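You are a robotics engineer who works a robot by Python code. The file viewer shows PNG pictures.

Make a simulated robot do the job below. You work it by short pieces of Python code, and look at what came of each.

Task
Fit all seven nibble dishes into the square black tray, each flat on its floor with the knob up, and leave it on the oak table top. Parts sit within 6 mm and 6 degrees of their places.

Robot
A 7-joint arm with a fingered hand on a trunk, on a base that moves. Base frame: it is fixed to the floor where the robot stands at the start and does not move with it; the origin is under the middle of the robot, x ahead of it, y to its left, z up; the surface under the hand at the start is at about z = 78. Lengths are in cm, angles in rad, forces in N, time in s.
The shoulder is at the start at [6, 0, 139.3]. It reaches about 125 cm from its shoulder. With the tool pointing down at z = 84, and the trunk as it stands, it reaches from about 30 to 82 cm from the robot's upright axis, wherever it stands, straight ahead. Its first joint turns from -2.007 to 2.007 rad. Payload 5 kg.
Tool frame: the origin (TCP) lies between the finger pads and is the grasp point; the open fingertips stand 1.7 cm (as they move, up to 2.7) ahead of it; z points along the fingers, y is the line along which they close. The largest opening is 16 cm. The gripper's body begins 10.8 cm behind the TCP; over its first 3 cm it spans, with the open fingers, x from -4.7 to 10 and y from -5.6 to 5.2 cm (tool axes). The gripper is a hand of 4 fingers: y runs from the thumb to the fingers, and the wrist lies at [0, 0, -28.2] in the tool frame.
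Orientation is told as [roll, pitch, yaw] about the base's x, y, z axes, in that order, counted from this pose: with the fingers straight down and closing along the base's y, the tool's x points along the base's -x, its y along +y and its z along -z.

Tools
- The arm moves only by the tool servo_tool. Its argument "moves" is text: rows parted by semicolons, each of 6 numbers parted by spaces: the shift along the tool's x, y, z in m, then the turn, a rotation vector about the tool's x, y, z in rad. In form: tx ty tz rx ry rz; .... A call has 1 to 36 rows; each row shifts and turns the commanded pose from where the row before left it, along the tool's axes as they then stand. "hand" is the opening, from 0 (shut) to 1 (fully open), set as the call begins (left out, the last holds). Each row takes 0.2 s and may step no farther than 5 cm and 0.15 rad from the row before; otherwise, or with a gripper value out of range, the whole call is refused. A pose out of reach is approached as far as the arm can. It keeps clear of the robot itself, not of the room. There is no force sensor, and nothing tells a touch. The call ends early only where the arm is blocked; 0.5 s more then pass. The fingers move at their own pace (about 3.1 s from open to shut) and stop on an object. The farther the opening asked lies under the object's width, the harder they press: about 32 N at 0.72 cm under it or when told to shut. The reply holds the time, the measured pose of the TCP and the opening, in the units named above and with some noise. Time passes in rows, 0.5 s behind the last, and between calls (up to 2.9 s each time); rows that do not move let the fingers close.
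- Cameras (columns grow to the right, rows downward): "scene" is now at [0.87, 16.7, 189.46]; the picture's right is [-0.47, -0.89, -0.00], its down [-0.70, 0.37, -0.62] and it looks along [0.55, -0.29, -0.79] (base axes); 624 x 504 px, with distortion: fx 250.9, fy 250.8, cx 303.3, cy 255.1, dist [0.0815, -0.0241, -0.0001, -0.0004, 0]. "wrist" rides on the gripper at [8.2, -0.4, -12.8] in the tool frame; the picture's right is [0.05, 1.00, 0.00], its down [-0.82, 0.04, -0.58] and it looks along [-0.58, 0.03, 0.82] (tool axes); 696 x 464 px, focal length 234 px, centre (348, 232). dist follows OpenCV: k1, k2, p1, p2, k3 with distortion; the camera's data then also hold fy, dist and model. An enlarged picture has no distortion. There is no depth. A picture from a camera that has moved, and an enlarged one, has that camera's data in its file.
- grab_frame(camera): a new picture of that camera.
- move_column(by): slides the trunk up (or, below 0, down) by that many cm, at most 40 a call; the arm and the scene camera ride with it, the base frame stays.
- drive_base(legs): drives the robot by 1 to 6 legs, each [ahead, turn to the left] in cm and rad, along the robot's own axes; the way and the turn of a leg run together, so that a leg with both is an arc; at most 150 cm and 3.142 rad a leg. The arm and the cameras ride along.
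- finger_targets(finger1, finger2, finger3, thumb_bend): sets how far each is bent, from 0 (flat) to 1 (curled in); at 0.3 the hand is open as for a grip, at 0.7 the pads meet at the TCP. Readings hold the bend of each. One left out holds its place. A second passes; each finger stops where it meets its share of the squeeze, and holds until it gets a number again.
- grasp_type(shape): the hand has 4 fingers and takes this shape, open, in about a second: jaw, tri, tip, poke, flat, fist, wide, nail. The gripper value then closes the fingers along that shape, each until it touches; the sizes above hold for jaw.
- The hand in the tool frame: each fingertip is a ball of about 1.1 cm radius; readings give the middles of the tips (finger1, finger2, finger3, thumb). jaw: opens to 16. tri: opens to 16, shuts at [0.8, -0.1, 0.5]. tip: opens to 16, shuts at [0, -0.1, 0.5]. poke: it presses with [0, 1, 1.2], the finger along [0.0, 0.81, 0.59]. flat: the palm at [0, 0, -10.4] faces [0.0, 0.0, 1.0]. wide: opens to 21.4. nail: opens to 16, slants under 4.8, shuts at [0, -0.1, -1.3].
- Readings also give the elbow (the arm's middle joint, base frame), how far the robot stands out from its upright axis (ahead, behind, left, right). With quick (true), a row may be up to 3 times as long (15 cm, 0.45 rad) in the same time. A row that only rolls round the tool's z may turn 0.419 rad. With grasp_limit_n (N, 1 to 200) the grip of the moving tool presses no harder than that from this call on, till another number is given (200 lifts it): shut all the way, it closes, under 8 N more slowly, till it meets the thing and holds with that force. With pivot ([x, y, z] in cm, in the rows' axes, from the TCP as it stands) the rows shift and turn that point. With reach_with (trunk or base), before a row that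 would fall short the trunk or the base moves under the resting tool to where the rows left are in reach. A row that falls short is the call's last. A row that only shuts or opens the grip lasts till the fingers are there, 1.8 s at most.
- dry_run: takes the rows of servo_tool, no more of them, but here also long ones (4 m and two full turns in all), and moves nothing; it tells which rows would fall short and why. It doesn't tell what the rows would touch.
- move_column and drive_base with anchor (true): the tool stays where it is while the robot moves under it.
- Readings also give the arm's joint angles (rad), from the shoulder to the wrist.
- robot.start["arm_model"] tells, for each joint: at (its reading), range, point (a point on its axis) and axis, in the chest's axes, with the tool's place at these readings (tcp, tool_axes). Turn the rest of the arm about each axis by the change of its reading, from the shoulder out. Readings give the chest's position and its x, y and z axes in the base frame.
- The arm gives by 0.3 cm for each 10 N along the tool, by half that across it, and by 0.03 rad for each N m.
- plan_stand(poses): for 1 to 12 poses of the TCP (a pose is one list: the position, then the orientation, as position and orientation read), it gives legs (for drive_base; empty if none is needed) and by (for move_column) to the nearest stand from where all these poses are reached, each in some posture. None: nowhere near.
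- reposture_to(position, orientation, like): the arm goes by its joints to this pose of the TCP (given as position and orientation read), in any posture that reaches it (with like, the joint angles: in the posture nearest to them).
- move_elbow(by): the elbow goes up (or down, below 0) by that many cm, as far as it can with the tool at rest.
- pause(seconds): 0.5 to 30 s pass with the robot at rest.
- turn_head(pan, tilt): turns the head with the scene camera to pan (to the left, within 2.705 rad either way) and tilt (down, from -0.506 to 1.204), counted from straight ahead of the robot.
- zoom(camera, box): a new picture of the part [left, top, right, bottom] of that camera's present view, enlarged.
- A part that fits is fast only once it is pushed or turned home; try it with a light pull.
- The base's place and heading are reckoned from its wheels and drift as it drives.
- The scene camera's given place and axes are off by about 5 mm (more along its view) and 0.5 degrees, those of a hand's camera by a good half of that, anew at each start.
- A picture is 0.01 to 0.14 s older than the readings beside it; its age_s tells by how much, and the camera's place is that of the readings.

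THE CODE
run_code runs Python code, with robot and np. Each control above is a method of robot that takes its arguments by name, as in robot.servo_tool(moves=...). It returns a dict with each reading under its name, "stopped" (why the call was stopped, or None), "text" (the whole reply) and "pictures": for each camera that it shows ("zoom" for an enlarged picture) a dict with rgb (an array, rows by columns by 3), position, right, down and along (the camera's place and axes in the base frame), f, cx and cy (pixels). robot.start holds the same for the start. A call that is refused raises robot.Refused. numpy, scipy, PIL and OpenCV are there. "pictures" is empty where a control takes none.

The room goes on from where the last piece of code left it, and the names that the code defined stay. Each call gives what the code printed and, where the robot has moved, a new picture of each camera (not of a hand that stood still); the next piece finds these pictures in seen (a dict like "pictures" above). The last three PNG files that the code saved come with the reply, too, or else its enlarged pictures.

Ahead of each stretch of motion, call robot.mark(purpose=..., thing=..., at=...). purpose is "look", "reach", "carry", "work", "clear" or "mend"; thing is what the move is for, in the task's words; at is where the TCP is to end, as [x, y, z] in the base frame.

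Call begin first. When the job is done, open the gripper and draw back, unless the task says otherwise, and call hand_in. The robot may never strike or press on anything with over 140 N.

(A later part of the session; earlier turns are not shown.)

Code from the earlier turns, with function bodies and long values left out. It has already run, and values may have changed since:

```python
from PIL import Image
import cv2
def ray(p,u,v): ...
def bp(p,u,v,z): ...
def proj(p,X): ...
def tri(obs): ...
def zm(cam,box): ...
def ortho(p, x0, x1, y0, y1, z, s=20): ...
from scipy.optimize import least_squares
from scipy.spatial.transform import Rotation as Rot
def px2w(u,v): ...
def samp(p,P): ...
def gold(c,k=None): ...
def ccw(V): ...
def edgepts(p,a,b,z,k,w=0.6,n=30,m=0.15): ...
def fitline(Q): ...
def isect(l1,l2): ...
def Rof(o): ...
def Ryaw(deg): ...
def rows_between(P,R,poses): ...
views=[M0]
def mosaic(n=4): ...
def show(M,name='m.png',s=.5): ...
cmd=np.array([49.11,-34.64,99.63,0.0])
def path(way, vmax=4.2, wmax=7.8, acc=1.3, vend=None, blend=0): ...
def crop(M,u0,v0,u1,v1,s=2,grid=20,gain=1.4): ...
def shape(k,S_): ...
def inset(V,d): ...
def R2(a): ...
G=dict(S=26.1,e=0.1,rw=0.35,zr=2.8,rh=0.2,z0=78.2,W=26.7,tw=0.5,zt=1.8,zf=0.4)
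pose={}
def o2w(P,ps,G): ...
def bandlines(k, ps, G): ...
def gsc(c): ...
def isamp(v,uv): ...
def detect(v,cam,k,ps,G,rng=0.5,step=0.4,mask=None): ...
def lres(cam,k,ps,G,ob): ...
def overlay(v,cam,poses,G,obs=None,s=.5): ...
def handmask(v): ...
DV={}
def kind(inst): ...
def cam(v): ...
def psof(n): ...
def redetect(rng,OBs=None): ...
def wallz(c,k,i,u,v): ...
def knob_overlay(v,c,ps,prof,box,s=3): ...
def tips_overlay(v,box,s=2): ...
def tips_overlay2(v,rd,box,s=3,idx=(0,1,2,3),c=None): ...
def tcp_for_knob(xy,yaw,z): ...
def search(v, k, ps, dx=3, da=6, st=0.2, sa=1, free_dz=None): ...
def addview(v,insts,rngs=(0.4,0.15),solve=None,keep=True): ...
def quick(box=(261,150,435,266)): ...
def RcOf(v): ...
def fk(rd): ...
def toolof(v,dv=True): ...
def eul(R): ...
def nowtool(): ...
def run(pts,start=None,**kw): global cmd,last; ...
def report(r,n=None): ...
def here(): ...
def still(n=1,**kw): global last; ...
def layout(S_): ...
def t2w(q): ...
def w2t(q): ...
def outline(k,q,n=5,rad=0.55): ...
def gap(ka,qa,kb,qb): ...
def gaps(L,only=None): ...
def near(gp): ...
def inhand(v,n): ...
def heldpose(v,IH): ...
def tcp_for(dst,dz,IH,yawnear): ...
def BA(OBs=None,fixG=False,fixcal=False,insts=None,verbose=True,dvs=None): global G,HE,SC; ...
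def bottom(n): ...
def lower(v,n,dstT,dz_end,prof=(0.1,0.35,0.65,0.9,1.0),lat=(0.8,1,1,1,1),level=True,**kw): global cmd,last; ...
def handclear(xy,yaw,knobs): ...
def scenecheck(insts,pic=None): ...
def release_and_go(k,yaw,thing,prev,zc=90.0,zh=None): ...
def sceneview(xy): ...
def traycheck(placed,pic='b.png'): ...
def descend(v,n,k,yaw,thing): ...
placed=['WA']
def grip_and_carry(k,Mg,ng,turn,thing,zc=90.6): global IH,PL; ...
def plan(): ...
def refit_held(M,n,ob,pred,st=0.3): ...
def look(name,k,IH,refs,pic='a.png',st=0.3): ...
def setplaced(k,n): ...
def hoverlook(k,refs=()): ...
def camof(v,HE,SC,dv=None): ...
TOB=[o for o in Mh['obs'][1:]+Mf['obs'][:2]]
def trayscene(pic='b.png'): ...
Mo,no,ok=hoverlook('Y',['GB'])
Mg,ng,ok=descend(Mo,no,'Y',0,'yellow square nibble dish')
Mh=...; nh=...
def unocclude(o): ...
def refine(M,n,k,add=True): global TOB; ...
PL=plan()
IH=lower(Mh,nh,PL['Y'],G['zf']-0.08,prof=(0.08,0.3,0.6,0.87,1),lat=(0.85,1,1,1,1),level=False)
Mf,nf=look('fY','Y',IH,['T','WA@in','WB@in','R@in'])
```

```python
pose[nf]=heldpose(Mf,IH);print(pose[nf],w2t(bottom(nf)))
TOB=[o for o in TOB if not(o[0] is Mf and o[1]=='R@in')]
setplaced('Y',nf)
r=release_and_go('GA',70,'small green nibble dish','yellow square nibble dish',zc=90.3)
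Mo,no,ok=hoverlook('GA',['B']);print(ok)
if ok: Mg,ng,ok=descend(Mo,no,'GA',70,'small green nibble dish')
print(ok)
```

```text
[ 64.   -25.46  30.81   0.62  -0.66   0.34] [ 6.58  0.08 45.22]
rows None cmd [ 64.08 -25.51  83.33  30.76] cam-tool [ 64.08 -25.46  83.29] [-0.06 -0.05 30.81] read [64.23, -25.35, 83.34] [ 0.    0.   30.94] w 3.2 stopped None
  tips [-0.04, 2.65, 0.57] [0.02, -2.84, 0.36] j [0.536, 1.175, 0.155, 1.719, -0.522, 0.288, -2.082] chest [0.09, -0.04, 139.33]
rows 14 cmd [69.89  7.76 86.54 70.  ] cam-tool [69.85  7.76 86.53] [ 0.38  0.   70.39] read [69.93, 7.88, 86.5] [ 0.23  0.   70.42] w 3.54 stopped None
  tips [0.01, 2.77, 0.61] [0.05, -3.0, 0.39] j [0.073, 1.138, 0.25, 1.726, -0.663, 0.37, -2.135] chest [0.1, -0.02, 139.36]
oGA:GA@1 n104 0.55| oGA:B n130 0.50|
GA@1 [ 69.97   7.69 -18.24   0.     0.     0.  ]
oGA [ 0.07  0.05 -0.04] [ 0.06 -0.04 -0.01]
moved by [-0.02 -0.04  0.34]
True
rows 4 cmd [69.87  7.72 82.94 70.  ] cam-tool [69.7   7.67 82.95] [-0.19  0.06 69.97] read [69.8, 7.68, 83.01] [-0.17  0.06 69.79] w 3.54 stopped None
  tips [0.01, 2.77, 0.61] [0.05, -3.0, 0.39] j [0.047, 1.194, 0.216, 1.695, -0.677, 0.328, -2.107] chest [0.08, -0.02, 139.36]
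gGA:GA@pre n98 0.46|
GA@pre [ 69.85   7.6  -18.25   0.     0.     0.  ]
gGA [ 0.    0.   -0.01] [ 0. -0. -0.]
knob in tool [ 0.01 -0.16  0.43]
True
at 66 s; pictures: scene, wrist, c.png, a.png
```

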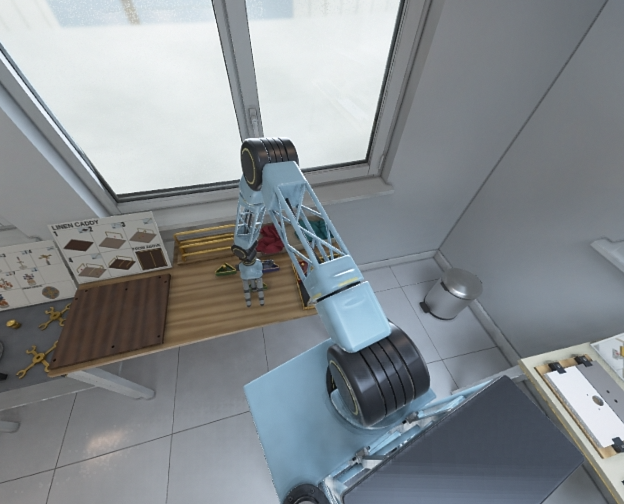

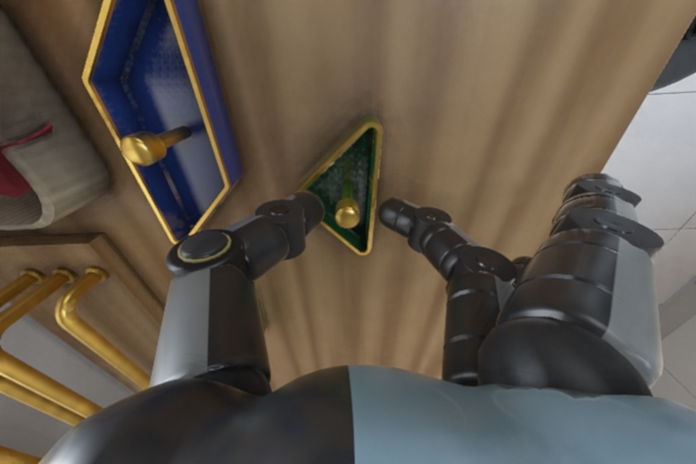

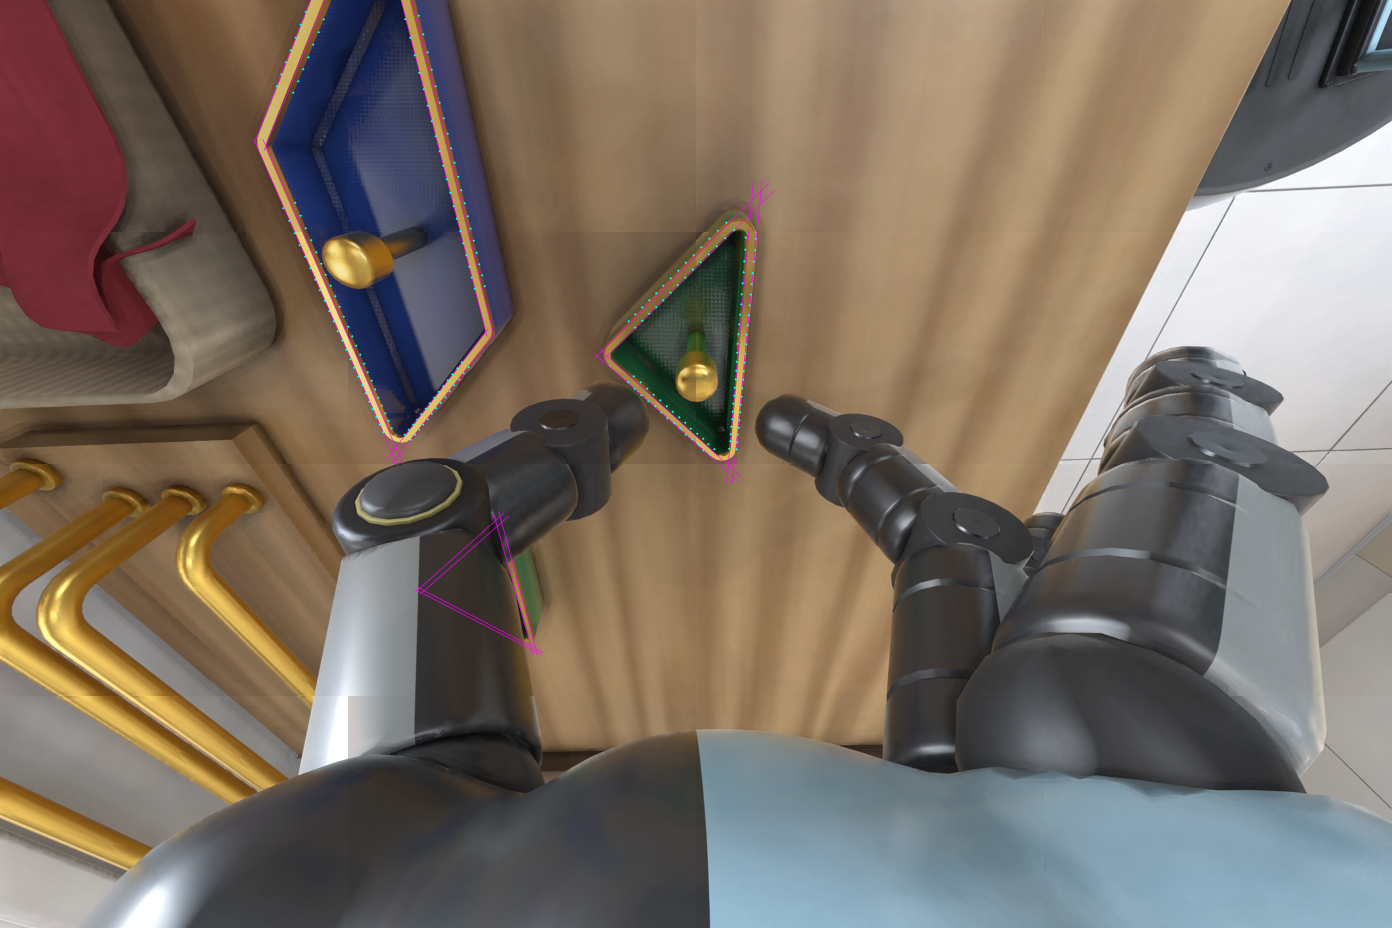

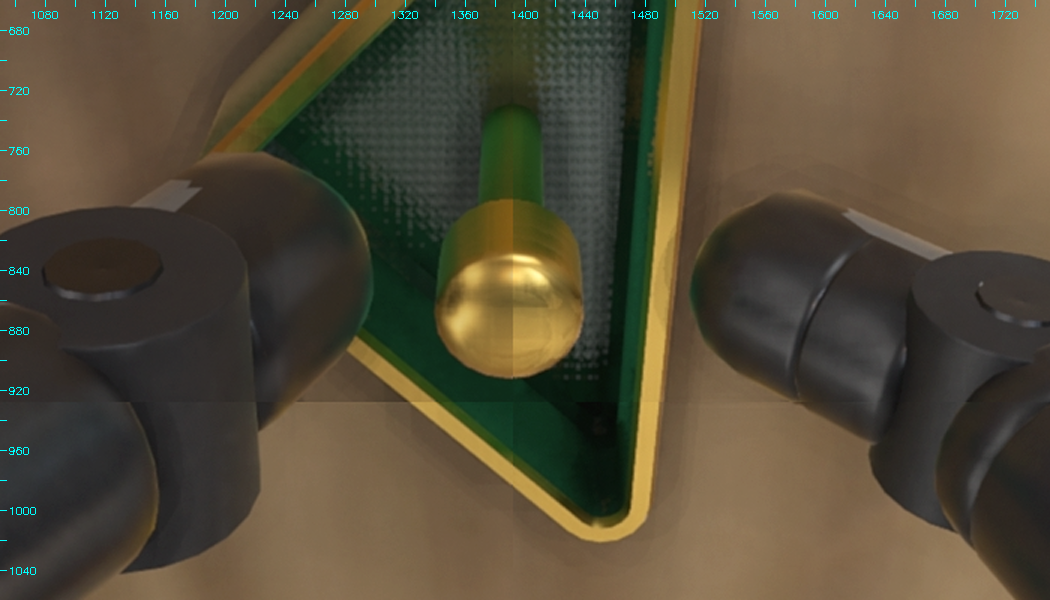

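```python
if grip_and_carry('GA',Mg,ng,-86,'small green nibble dish',zc=91):
    Mh,nh=look('hGA','GA',IH,['T']+[k+'@in' for k in placed],st=0.6);refine(Mh,nh,'GA');PL=plan()
```

```text
{'GA': array([  0.04,   4.37, -89.96]), 'B': array([-3.2 ,  9.75,  0.04]), 'GB': array([ 10.83,  -6.53, 180.  ])}
{'WA-near': 0.1, 'WA-WB': 0.28, 'WA-Y': 0.42, 'WA-GA': 0.28, 'WA-B': 0.31, 'WB-right': 0.21, 'WB-Y': 0.38, 'WB-GA': 0.35, 'WB-GB': 0.27, 'R-far': 0.18, 'R-left': 0.08, 'R-Y': 0.29, 'R-B': 0.32, 'Y-far': 0.44, 'Y-GA': 0.26, 'Y-GB': 0.27, 'GA-B': 0.24, 'B-left': 0.24, 'GB-far': 0.25}
rows None cmd [69.87  7.72 82.94 70.  ] cam-tool [69.77  7.69 82.99] [-0.22  0.   69.88] read [69.87, 7.76, 82.95] [-0.23  0.17 69.79] w 1.31 stopped None
  tips [-0.02, 1.43, 0.53] [0.02, -1.77, 0.34] j [0.045, 1.196, 0.215, 1.693, -0.677, 0.326, -2.105] chest [0.09, -0.02, 139.36]
cGA:GA@c n76 0.40|
GA@c [ 69.87   7.57 -15.14   0.62  -4.66   1.12]
cGA [ 0.  0. -0.] [ 0.01 -0.   -0.  ]
inhand [ 0.32 -0.15  4.44]
rows 19 cmd [ 59.06 -19.67  86.27 -19.39] cam-tool [ 59.05 -19.77  86.28] [  0.03   0.24 -19.01] read [59.16, -19.57, 86.52] [  0.06   0.23 -18.96] w 1.31 stopped None
  tips [-0.02, 1.43, 0.53] [0.02, -1.77, 0.34] j [0.375, 1.068, 0.024, 1.929, -0.145, 0.15, -1.459] chest [0.08, -0.04, 139.32]
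hGA:T n90 0.42| hGA:WA@in n128 0.41| hGA:WB@in n188 0.94| hGA:R@in n110 0.35| hGA:Y@in n68 2.60|
hGA [-0.09  0.1   0.07] [-0.05 -0.04 -0.1 ]
held n [32, 28, 12] res [1.25, 0.32, 0.94] vs pred [ 0.01  0.02  0.04 -0.08 -0.04  0.1 ]
in tray [ -0.07   4.34 -89.57] bottom above floor 3.35 tilt [1.27 4.89] gaps {'WA-GA': 0.19, 'WB-GA': 0.31, 'Y-GA': 0.32} inhand [ 0.32 -0.13  4.52]
T 64 res 0.30 
WA@in 128 res 0.38 (array([-8.73,  0.08,  0.39]), array([ 0.  ,  0.01, -0.02]))
WB@in 186 res 0.70 (array([-0.01, -8.68, 90.07]), array([0.01, 0.01, 0.1 ]))
R@in 108 res 0.36 (array([ 8.68,  8.81, 45.1 ]), array([-0.  ,  0.01, -0.18]))
Y@in 70 res 0.84 (array([ 6.61,  0.29, 44.68]), array([ 0.08,  0.19, -0.53]))
dv [-0.08  0.1   0.06] held [ -0.06   4.34 -89.56] {'WA-GA': 0.19, 'WB-GA': 0.3, 'Y-GA': 0.16}
{'GA': array([ -0.07,   4.43, -89.97]), 'B': array([-3.21,  9.78,  0.03]), 'GB': array([ 10.8 ,  -6.42, 179.99])}
{'WA-near': 0.1, 'WA-WB': 0.3, 'WA-Y': 0.53, 'WA-GA': 0.24, 'WA-B': 0.32, 'WB-right': 0.21, 'WB-Y': 0.54, 'WB-GA': 0.38, 'WB-GB': 0.3, 'R-far': 0.21, 'R-left': 0.09, 'R-Y': 0.08, 'R-B': 0.32, 'Y-far': 0.41, 'Y-GA': 0.24, 'Y-GB': 0.3, 'GA-B': 0.21, 'B-left': 0.21, 'GB-far': 0.28}
at 72 s; pictures: scene, wrist, a.png
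```

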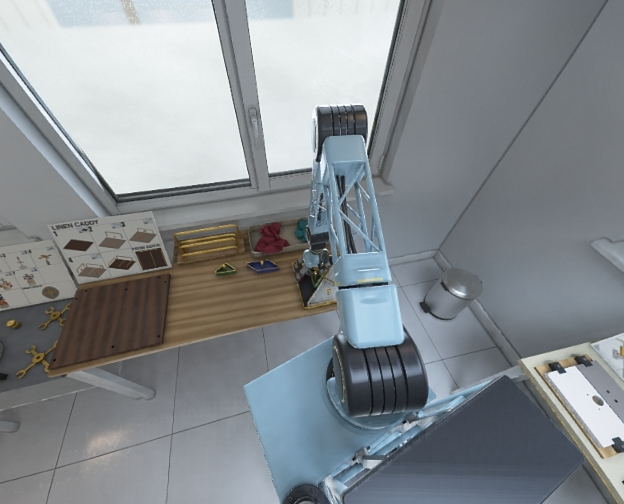

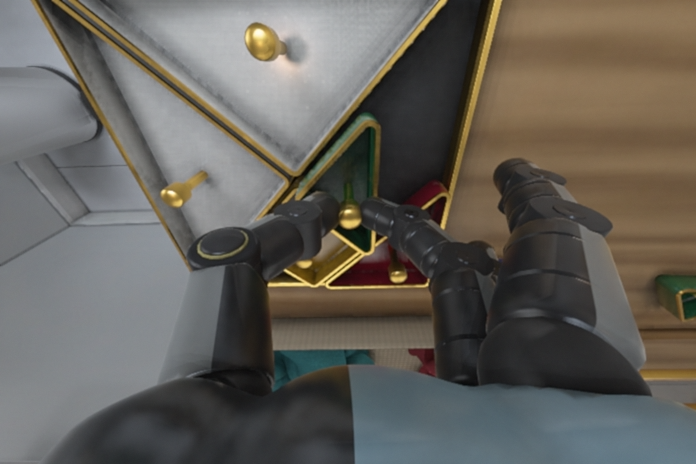

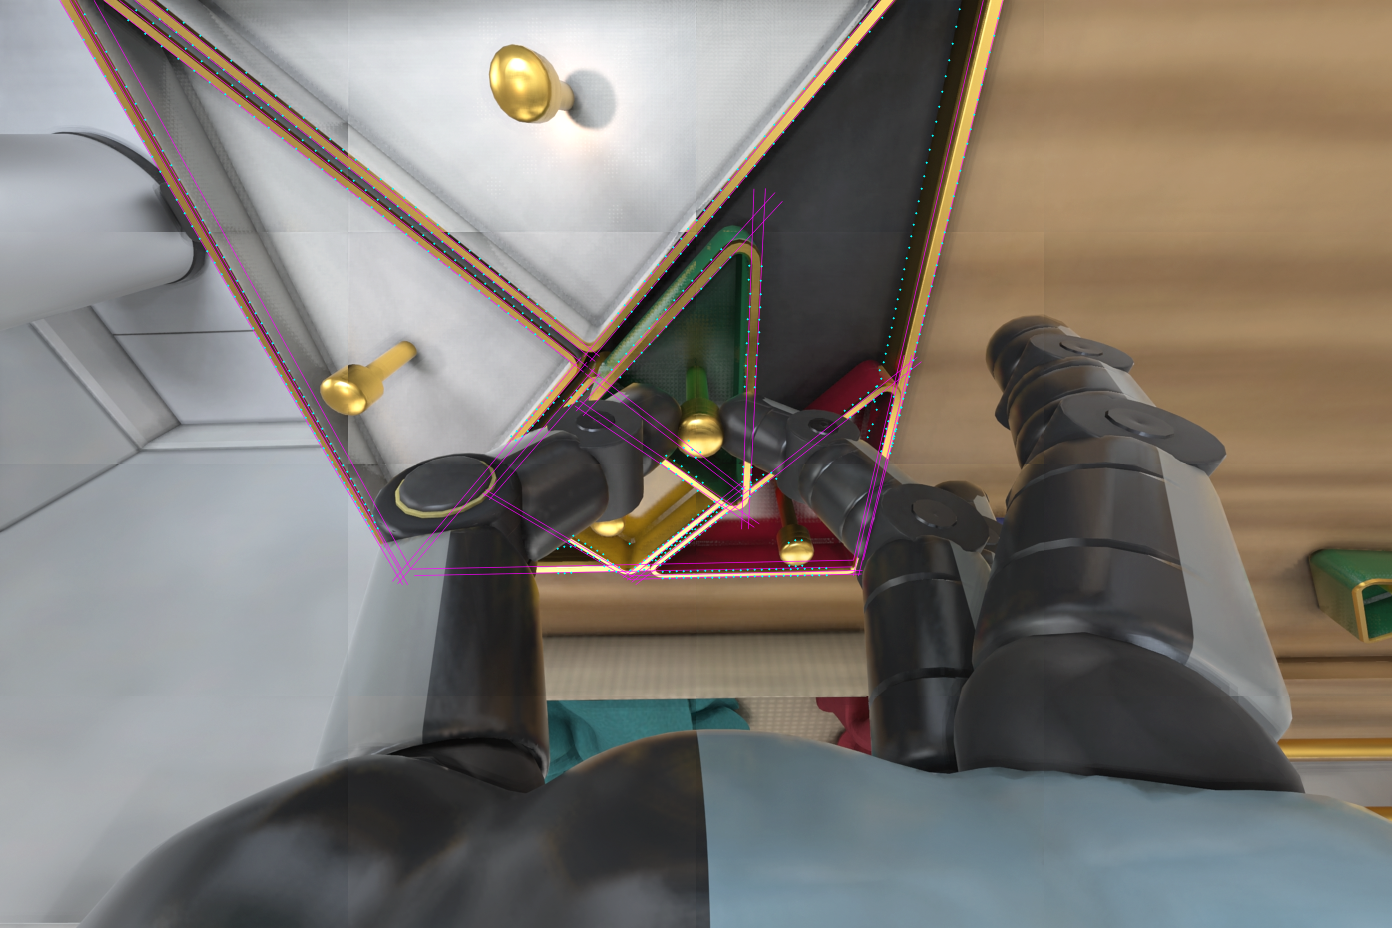

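```python
def full_overlay(v,items,box,s=2,gain=1.2):
    im=crop(v,*box,s,gain=gain);c=cam(v);a=np.linspace(0,2*np.pi,50)
    def pl(P,col): cv2.polylines(im,[(((proj(c,P)-box[:2]+.5)*s-.5)*16).astype(np.int32)],True,col,1,cv2.LINE_AA,4)
    for k,ps,col in items:
        O=outline(k,np.zeros(3),8)
        pl(o2w(np.c_[O,np.full(len(O),G['zr']-.1)],ps,G),col);pl(o2w(np.c_[O,np.full(len(O),0.1)],ps,G),col)
        for r_,z_ in[(.4,.6),(.79,4.05),(.77,5.15)]: pl(o2w(np.c_[r_*np.cos(a),r_*np.sin(a),np.full(50,z_)],ps,G),col)
    return im
box=(1130,420,1630,1180)
Image.fromarray(np.hstack([full_overlay(Mg,[('GA',pose[ng],(255,0,255))],box,1.6),full_overlay(Mh,[('GA',pose[nh],(255,0,255))],box,1.6)])).save('a.png')
Image.fromarray(np.hstack([crop(Mg,*box,1.6),crop(Mh,*box,1.6)])).save('b.png')
Z=sceneview(pose['T']);Image.fromarray(crop(Z,100,60,560,440,2,gain=1.1)).save('c.png')
```

```text
at 72 s; pictures: a.png, b.png, c.png
```

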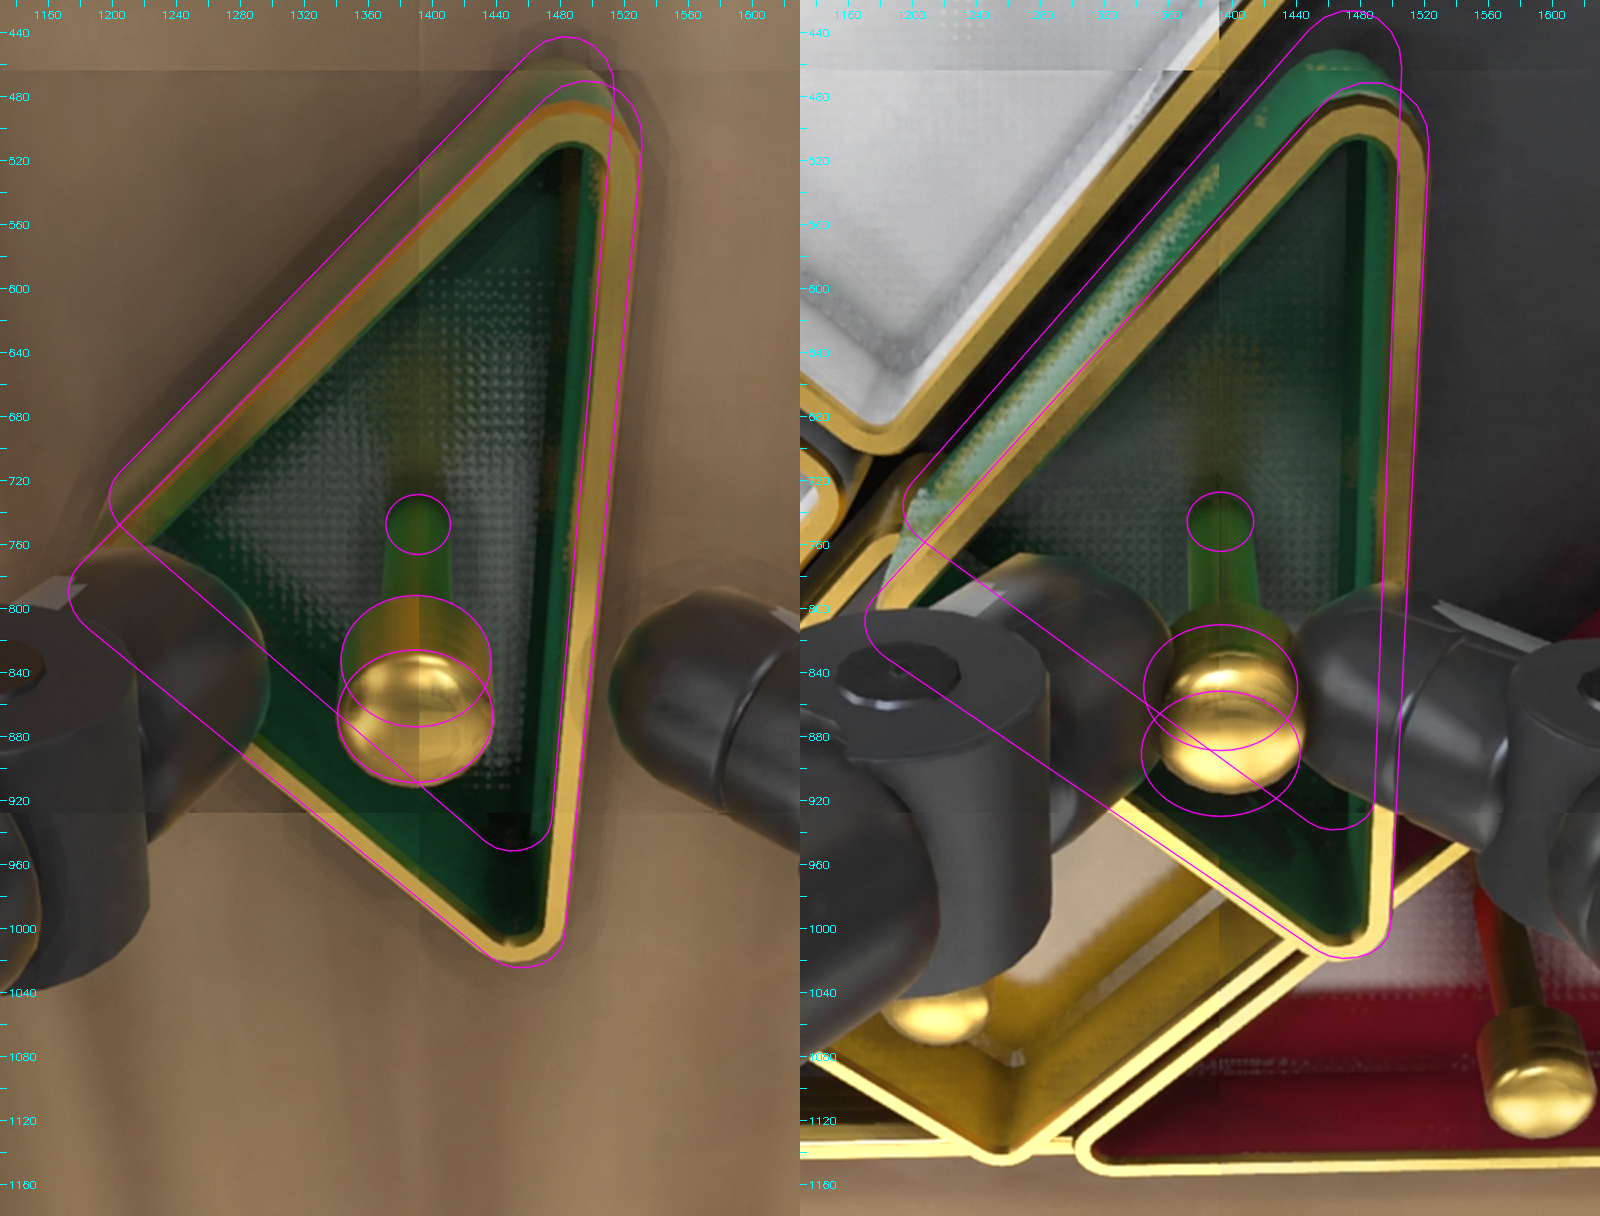

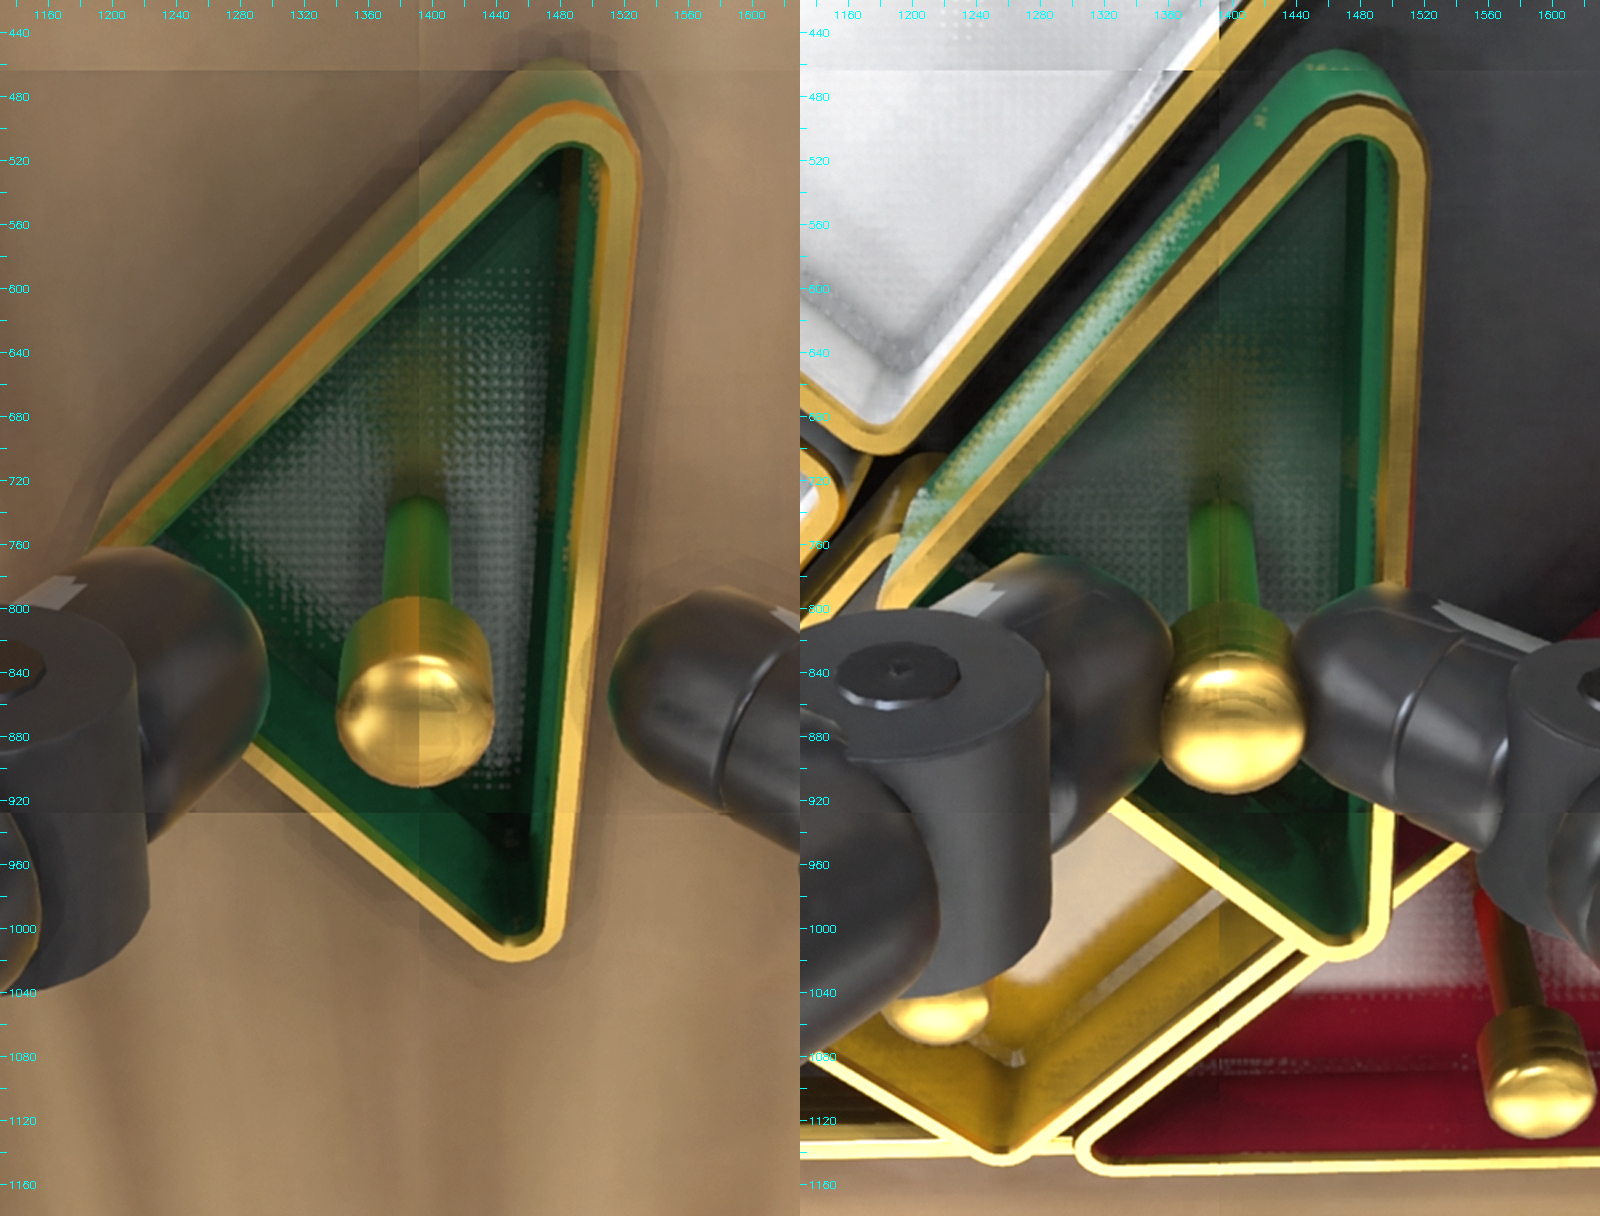

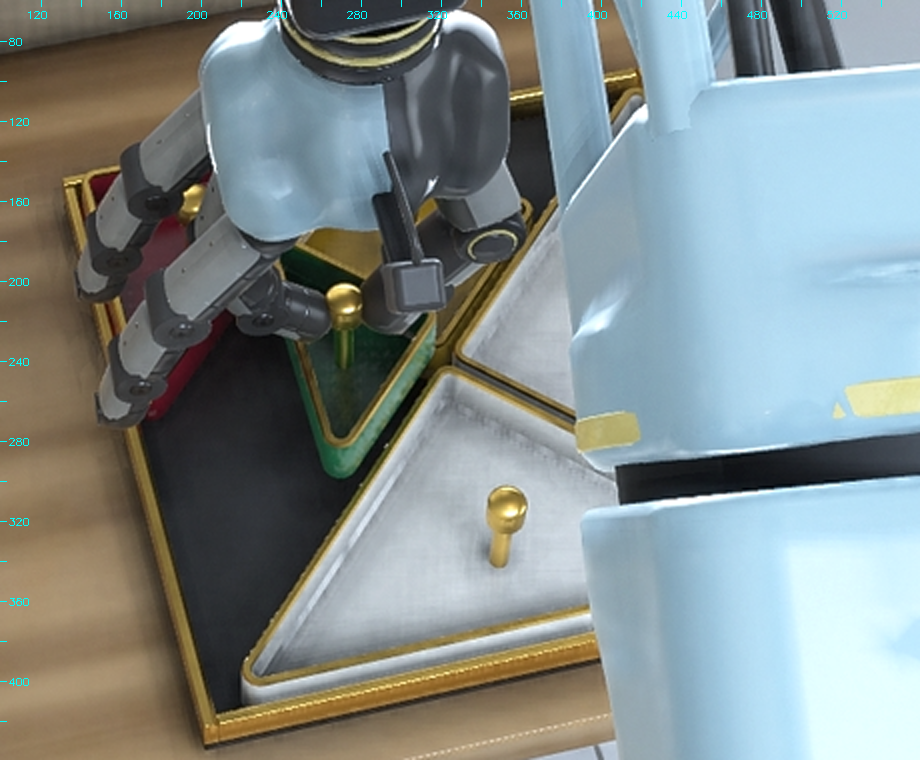

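```python
def knobpx(v,ps): return proj(cam(v),o2w(np.array([[0,0,5.15],[0,0,0.6]]),ps,G))
def refit_knob(M,n,k,kpx,pred,st=1.5):
    c=cam(M);q=pred.copy()
    for rg in(0.3,0.15):
        ob=detect(M,c,k,q,G,rg)
        def f(x):
            r=lres(c,k,x,G,ob)/0.9;r=np.sign(r)*np.sqrt(np.log1p(r*r))*0.3
            return np.r_[r,(x[4:]-pred[4:])/st,(x[3]-pred[3])/0.06,(x[:3]-pred[:3])/[.5,.5,4],(knobpx(M,x)-kpx).ravel()/0.8]
        q=least_squares(f,q).x
    r=lres(c,k,q,G,ob);print('res',[round(float(np.median(abs(r[ob[:,0]==e]))),2) for e in np.unique(ob[:,0])],'knob res',(knobpx(M,q)-kpx).ravel(),q);pose[n]=q
k0=knobpx(Mg,pose[ng]);print(k0)
IH0=inhand(Mg,ng);pred=heldpose(Mh,IH0);pred[2]+=3;print(pred)
refit_knob(Mh,nh,'GA',k0+[[11,4.5],[1.5,1.5]],pred);print(inhand(Mh,nh)['p'],w2t(bottom(nh)))
# yellow dish: compare two candidate poses in both cameras
Z=sceneview(pose['T']);del Z['scene'];Z['sc2']=True;Z['name']='sc';views.append(Z)
newz=addview(Z,['WA@in','WB@in'],rngs=(0.25,0.12),keep=False)
def rim_overlay(v,items,box,s=2,gain=1.1):
    im=crop(v,*box,s,gain=gain);c=cam(v)
    for k,ps,col in items:
        O=outline(k,np.zeros(3),8,rad=.62);P=o2w(np.c_[O,np.full(len(O),G['zr']-.05)],ps,G)
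        cv2.polylines(im,[(((proj(c,P)-box[:2]+.5)*s-.5)*16).astype(np.int32)],True,col,1,cv2.LINE_AA,4)
    return im
Ya=np.r_[t2w(np.r_[6.58,0.08,45.22]),G['zf'],0,0];Yb=psof('Y@in')
it=[('Y',Ya,(255,0,255)),('Y',Yb,(0,255,255))]+[(k,psof(k+'@in'),(255,0,0)) for k in('WA','WB','R')]
Image.fromarray(np.hstack([rim_overlay(Mh,it,(1000,660,1300,940),2.8),rim_overlay(Mh,it,(1100,940,1500,1180),2.8)[:, :][0:672].copy() if False else cv2.copyMakeBorder(rim_overlay(Mh,it,(1100,940,1500,1180),2.2),0,784-528,0,0,0)])).save('a.png')
Image.fromarray(rim_overlay(Z,it,(240,130,400,270),6)).save('b.png')
Image.fromarray(full_overlay(Mh,[('GA',pose[nh],(255,0,255))],(1130,420,1630,1180),1.5)).save('c.png')
```

```text
[[1389.02  868.4 ]
 [1390.89  747.56]]
[  58.9   -19.84 -104.32    3.4     0.24    0.06]
res [0.98, 0.8, 1.11] knob res [-0.16 -0.19  0.04  0.1 ] [  58.96  -19.75 -104.71    3.45   -1.34    1.02]
[ 0.   -0.13  4.97] [  0.26   4.32 -90.3 ]
sc:WA@in n98 0.16| sc:WB@in n36 0.40|
sc [-0.  0.  0.] [-0.    0.01 -0.02]
at 72 s; pictures: a.png, b.png, c.png
```

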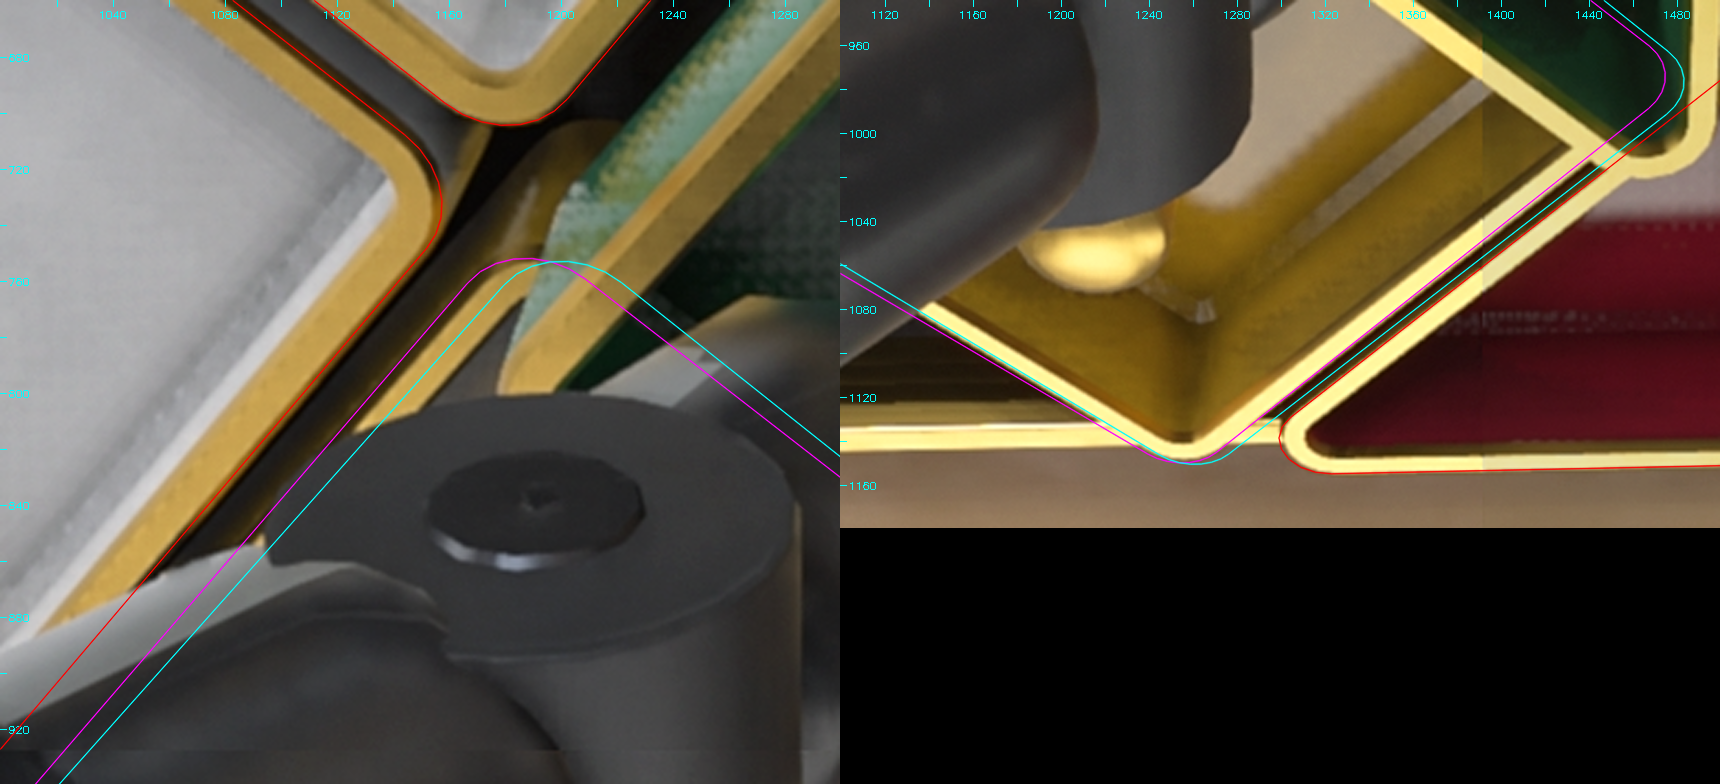

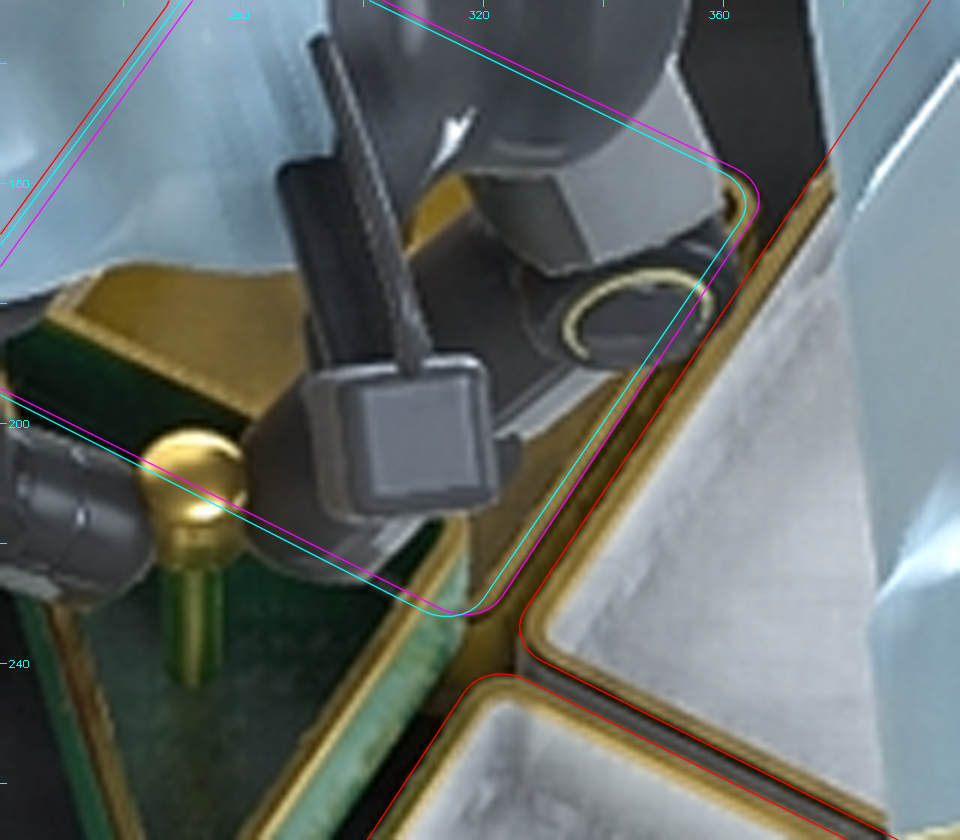

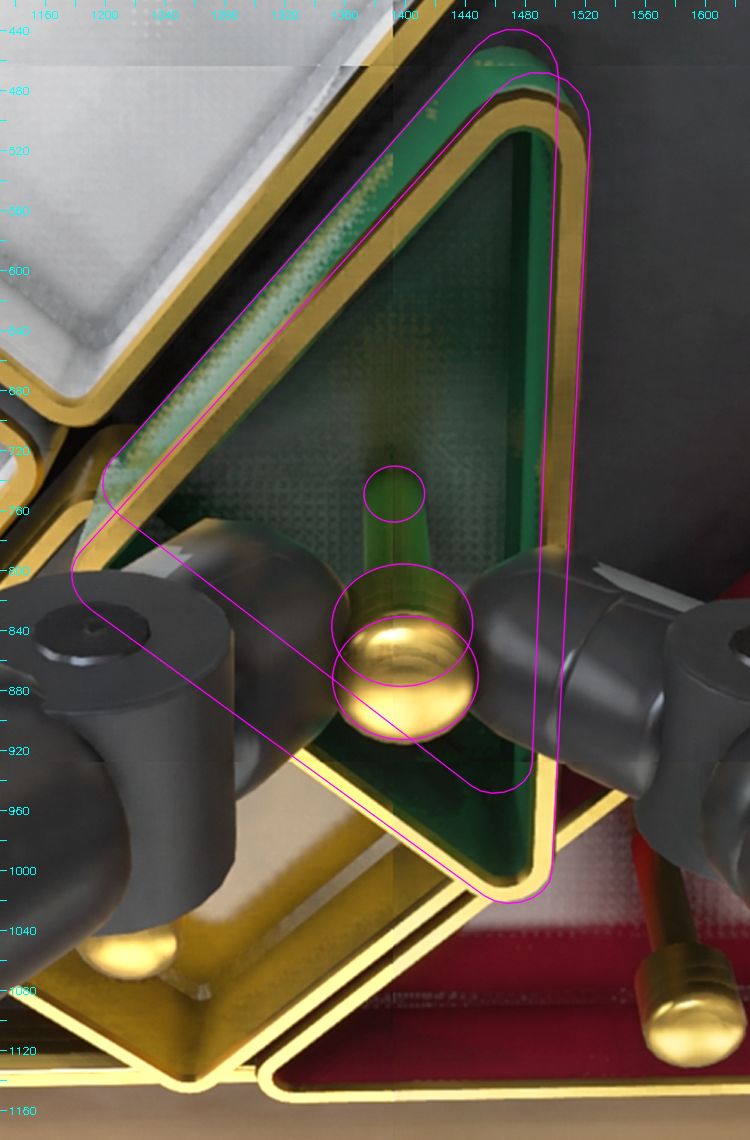

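```python
TOB=[o for o in TOB if o[1]!='Y@in'];pose['Y@in']=np.r_[t2w(np.r_[6.59,0.11,45.1]),0,0,0]
PL=plan()
def lower2(v,n,dstT,dz_end,prof,lat,ent,entry,level=True,**kw):
    global last,cmd
    P,R=toolof(v);IH=inhand(v,n);dst=t2w(dstT)
    Rt=Rot.from_euler('z',dst[2],degrees=True).as_matrix()@IH['R'].T
    if not level: Rt=Rot.from_euler('z',dst[2]-pose[n][2],degrees=True).as_matrix()@R
    b0=P+R@IH['p'];b1=np.r_[dst[:2],G['z0']+dz_end];w=Rot.from_matrix(Rt@R.T).as_rotvec();ps=[];en=np.r_[R2(pose['T'][2])@entry,0]
    for a,l,e in zip(prof,lat,ent):
        Rk=Rot.from_rotvec(w*l).as_matrix()@R;b=b0+(b1-b0)*[l,l,a]+e*en;ps.append((b-Rk@IH['p'],Rk))
    print('shift',b1-b0,'turn',np.degrees(w))
    last=robot.servo_tool(moves=rows_between(P,R,ps),**kw)
    y=eul(Rt)[2];y+=360*round((cmd[3]-y)/360);cmd=np.r_[ps[-1][0],y];report(last,len(ps));return IH
robot.mark(purpose='carry',thing='small green nibble dish',at=tcp_for(t2w(PL['GA']),G['zf'],inhand(Mh,nh),-19)[:3].tolist())
IH=lower2(Mh,nh,PL['GA']+[0,-0.03,0],G['zf']-0.08,prof=(0.04,0.15,0.38,0.65,0.88,1),lat=(0.75,1,1,1,1,1),ent=(.75,1,1,.5,0,0),entry=[0,0.13])
Mf,nf=look('fGA','GA',IH,['T','WA@in','WB@in','R@in'],pic=None)
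it=[(k,psof(k+'@in'),(255,0,0)) for k in placed]
a=full_overlay(Mf,[('GA',heldpose(Mf,IH),(255,0,255))],(1030,400,1730,1200),1.3)
Image.fromarray(np.hstack([a,rim_overlay(Mf,it,(1030,400,1730,1200),1.3)])).save('a.png');print(w2t(heldpose(Mf,IH)[:3]),heldpose(Mf,IH))
```

```text
{'GA': array([  0.04,   4.38, -89.95]), 'B': array([-3.18,  9.75,  0.05]), 'GB': array([ 10.83,  -6.49, 180.03])}
{'WA-near': 0.1, 'WA-WB': 0.3, 'WA-Y': 0.4, 'WA-GA': 0.28, 'WA-B': 0.32, 'WB-right': 0.21, 'WB-Y': 0.42, 'WB-GA': 0.35, 'WB-GB': 0.27, 'R-far': 0.21, 'R-left': 0.09, 'R-Y': 0.25, 'R-B': 0.33, 'Y-far': 0.43, 'Y-GA': 0.26, 'Y-GB': 0.27, 'GA-B': 0.24, 'B-left': 0.24, 'GB-far': 0.25}
shift [-0.21  0.08 -2.97] turn [ 1.34 -1.02  0.34]
rows 6 cmd [ 58.67 -19.73  83.37 -18.77] cam-tool [ 58.69 -19.65  83.44] [  1.45  -0.42 -19.08] read [58.79, -19.74, 83.53] [  1.38  -0.29 -19.08] w 1.32 stopped None
  tips [-0.02, 1.43, 0.53] [0.02, -1.77, 0.34] j [0.412, 1.126, 0.047, 1.908, -0.161, 0.105, -1.471] chest [0.08, -0.03, 139.33]
fGA:T n76 0.31| fGA:WA@in n124 0.71| fGA:WB@in n164 0.59| fGA:R@in n94 0.60|
fGA [ 0.   -0.07 -0.05] [-0.06 -0.06 -0.03]
held n [32, 28, 18] res [0.82, 0.55, 0.95] vs pred [-0.03 -0.03  0.13  0.19 -0.01 -0.03]
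in tray [  0.07   4.29 -90.17] bottom above floor 0.13 tilt [-0.25 -0.12] gaps {'WA-GA': 0.23, 'WB-GA': 0.3, 'Y-GA': 0.16} inhand [ 0.01 -0.16  4.79]
[  0.08   4.34 -90.3 ] [  58.74  -19.75 -104.71    0.51   -0.24   -0.09]
at 74 s; pictures: scene, wrist, a.png
```

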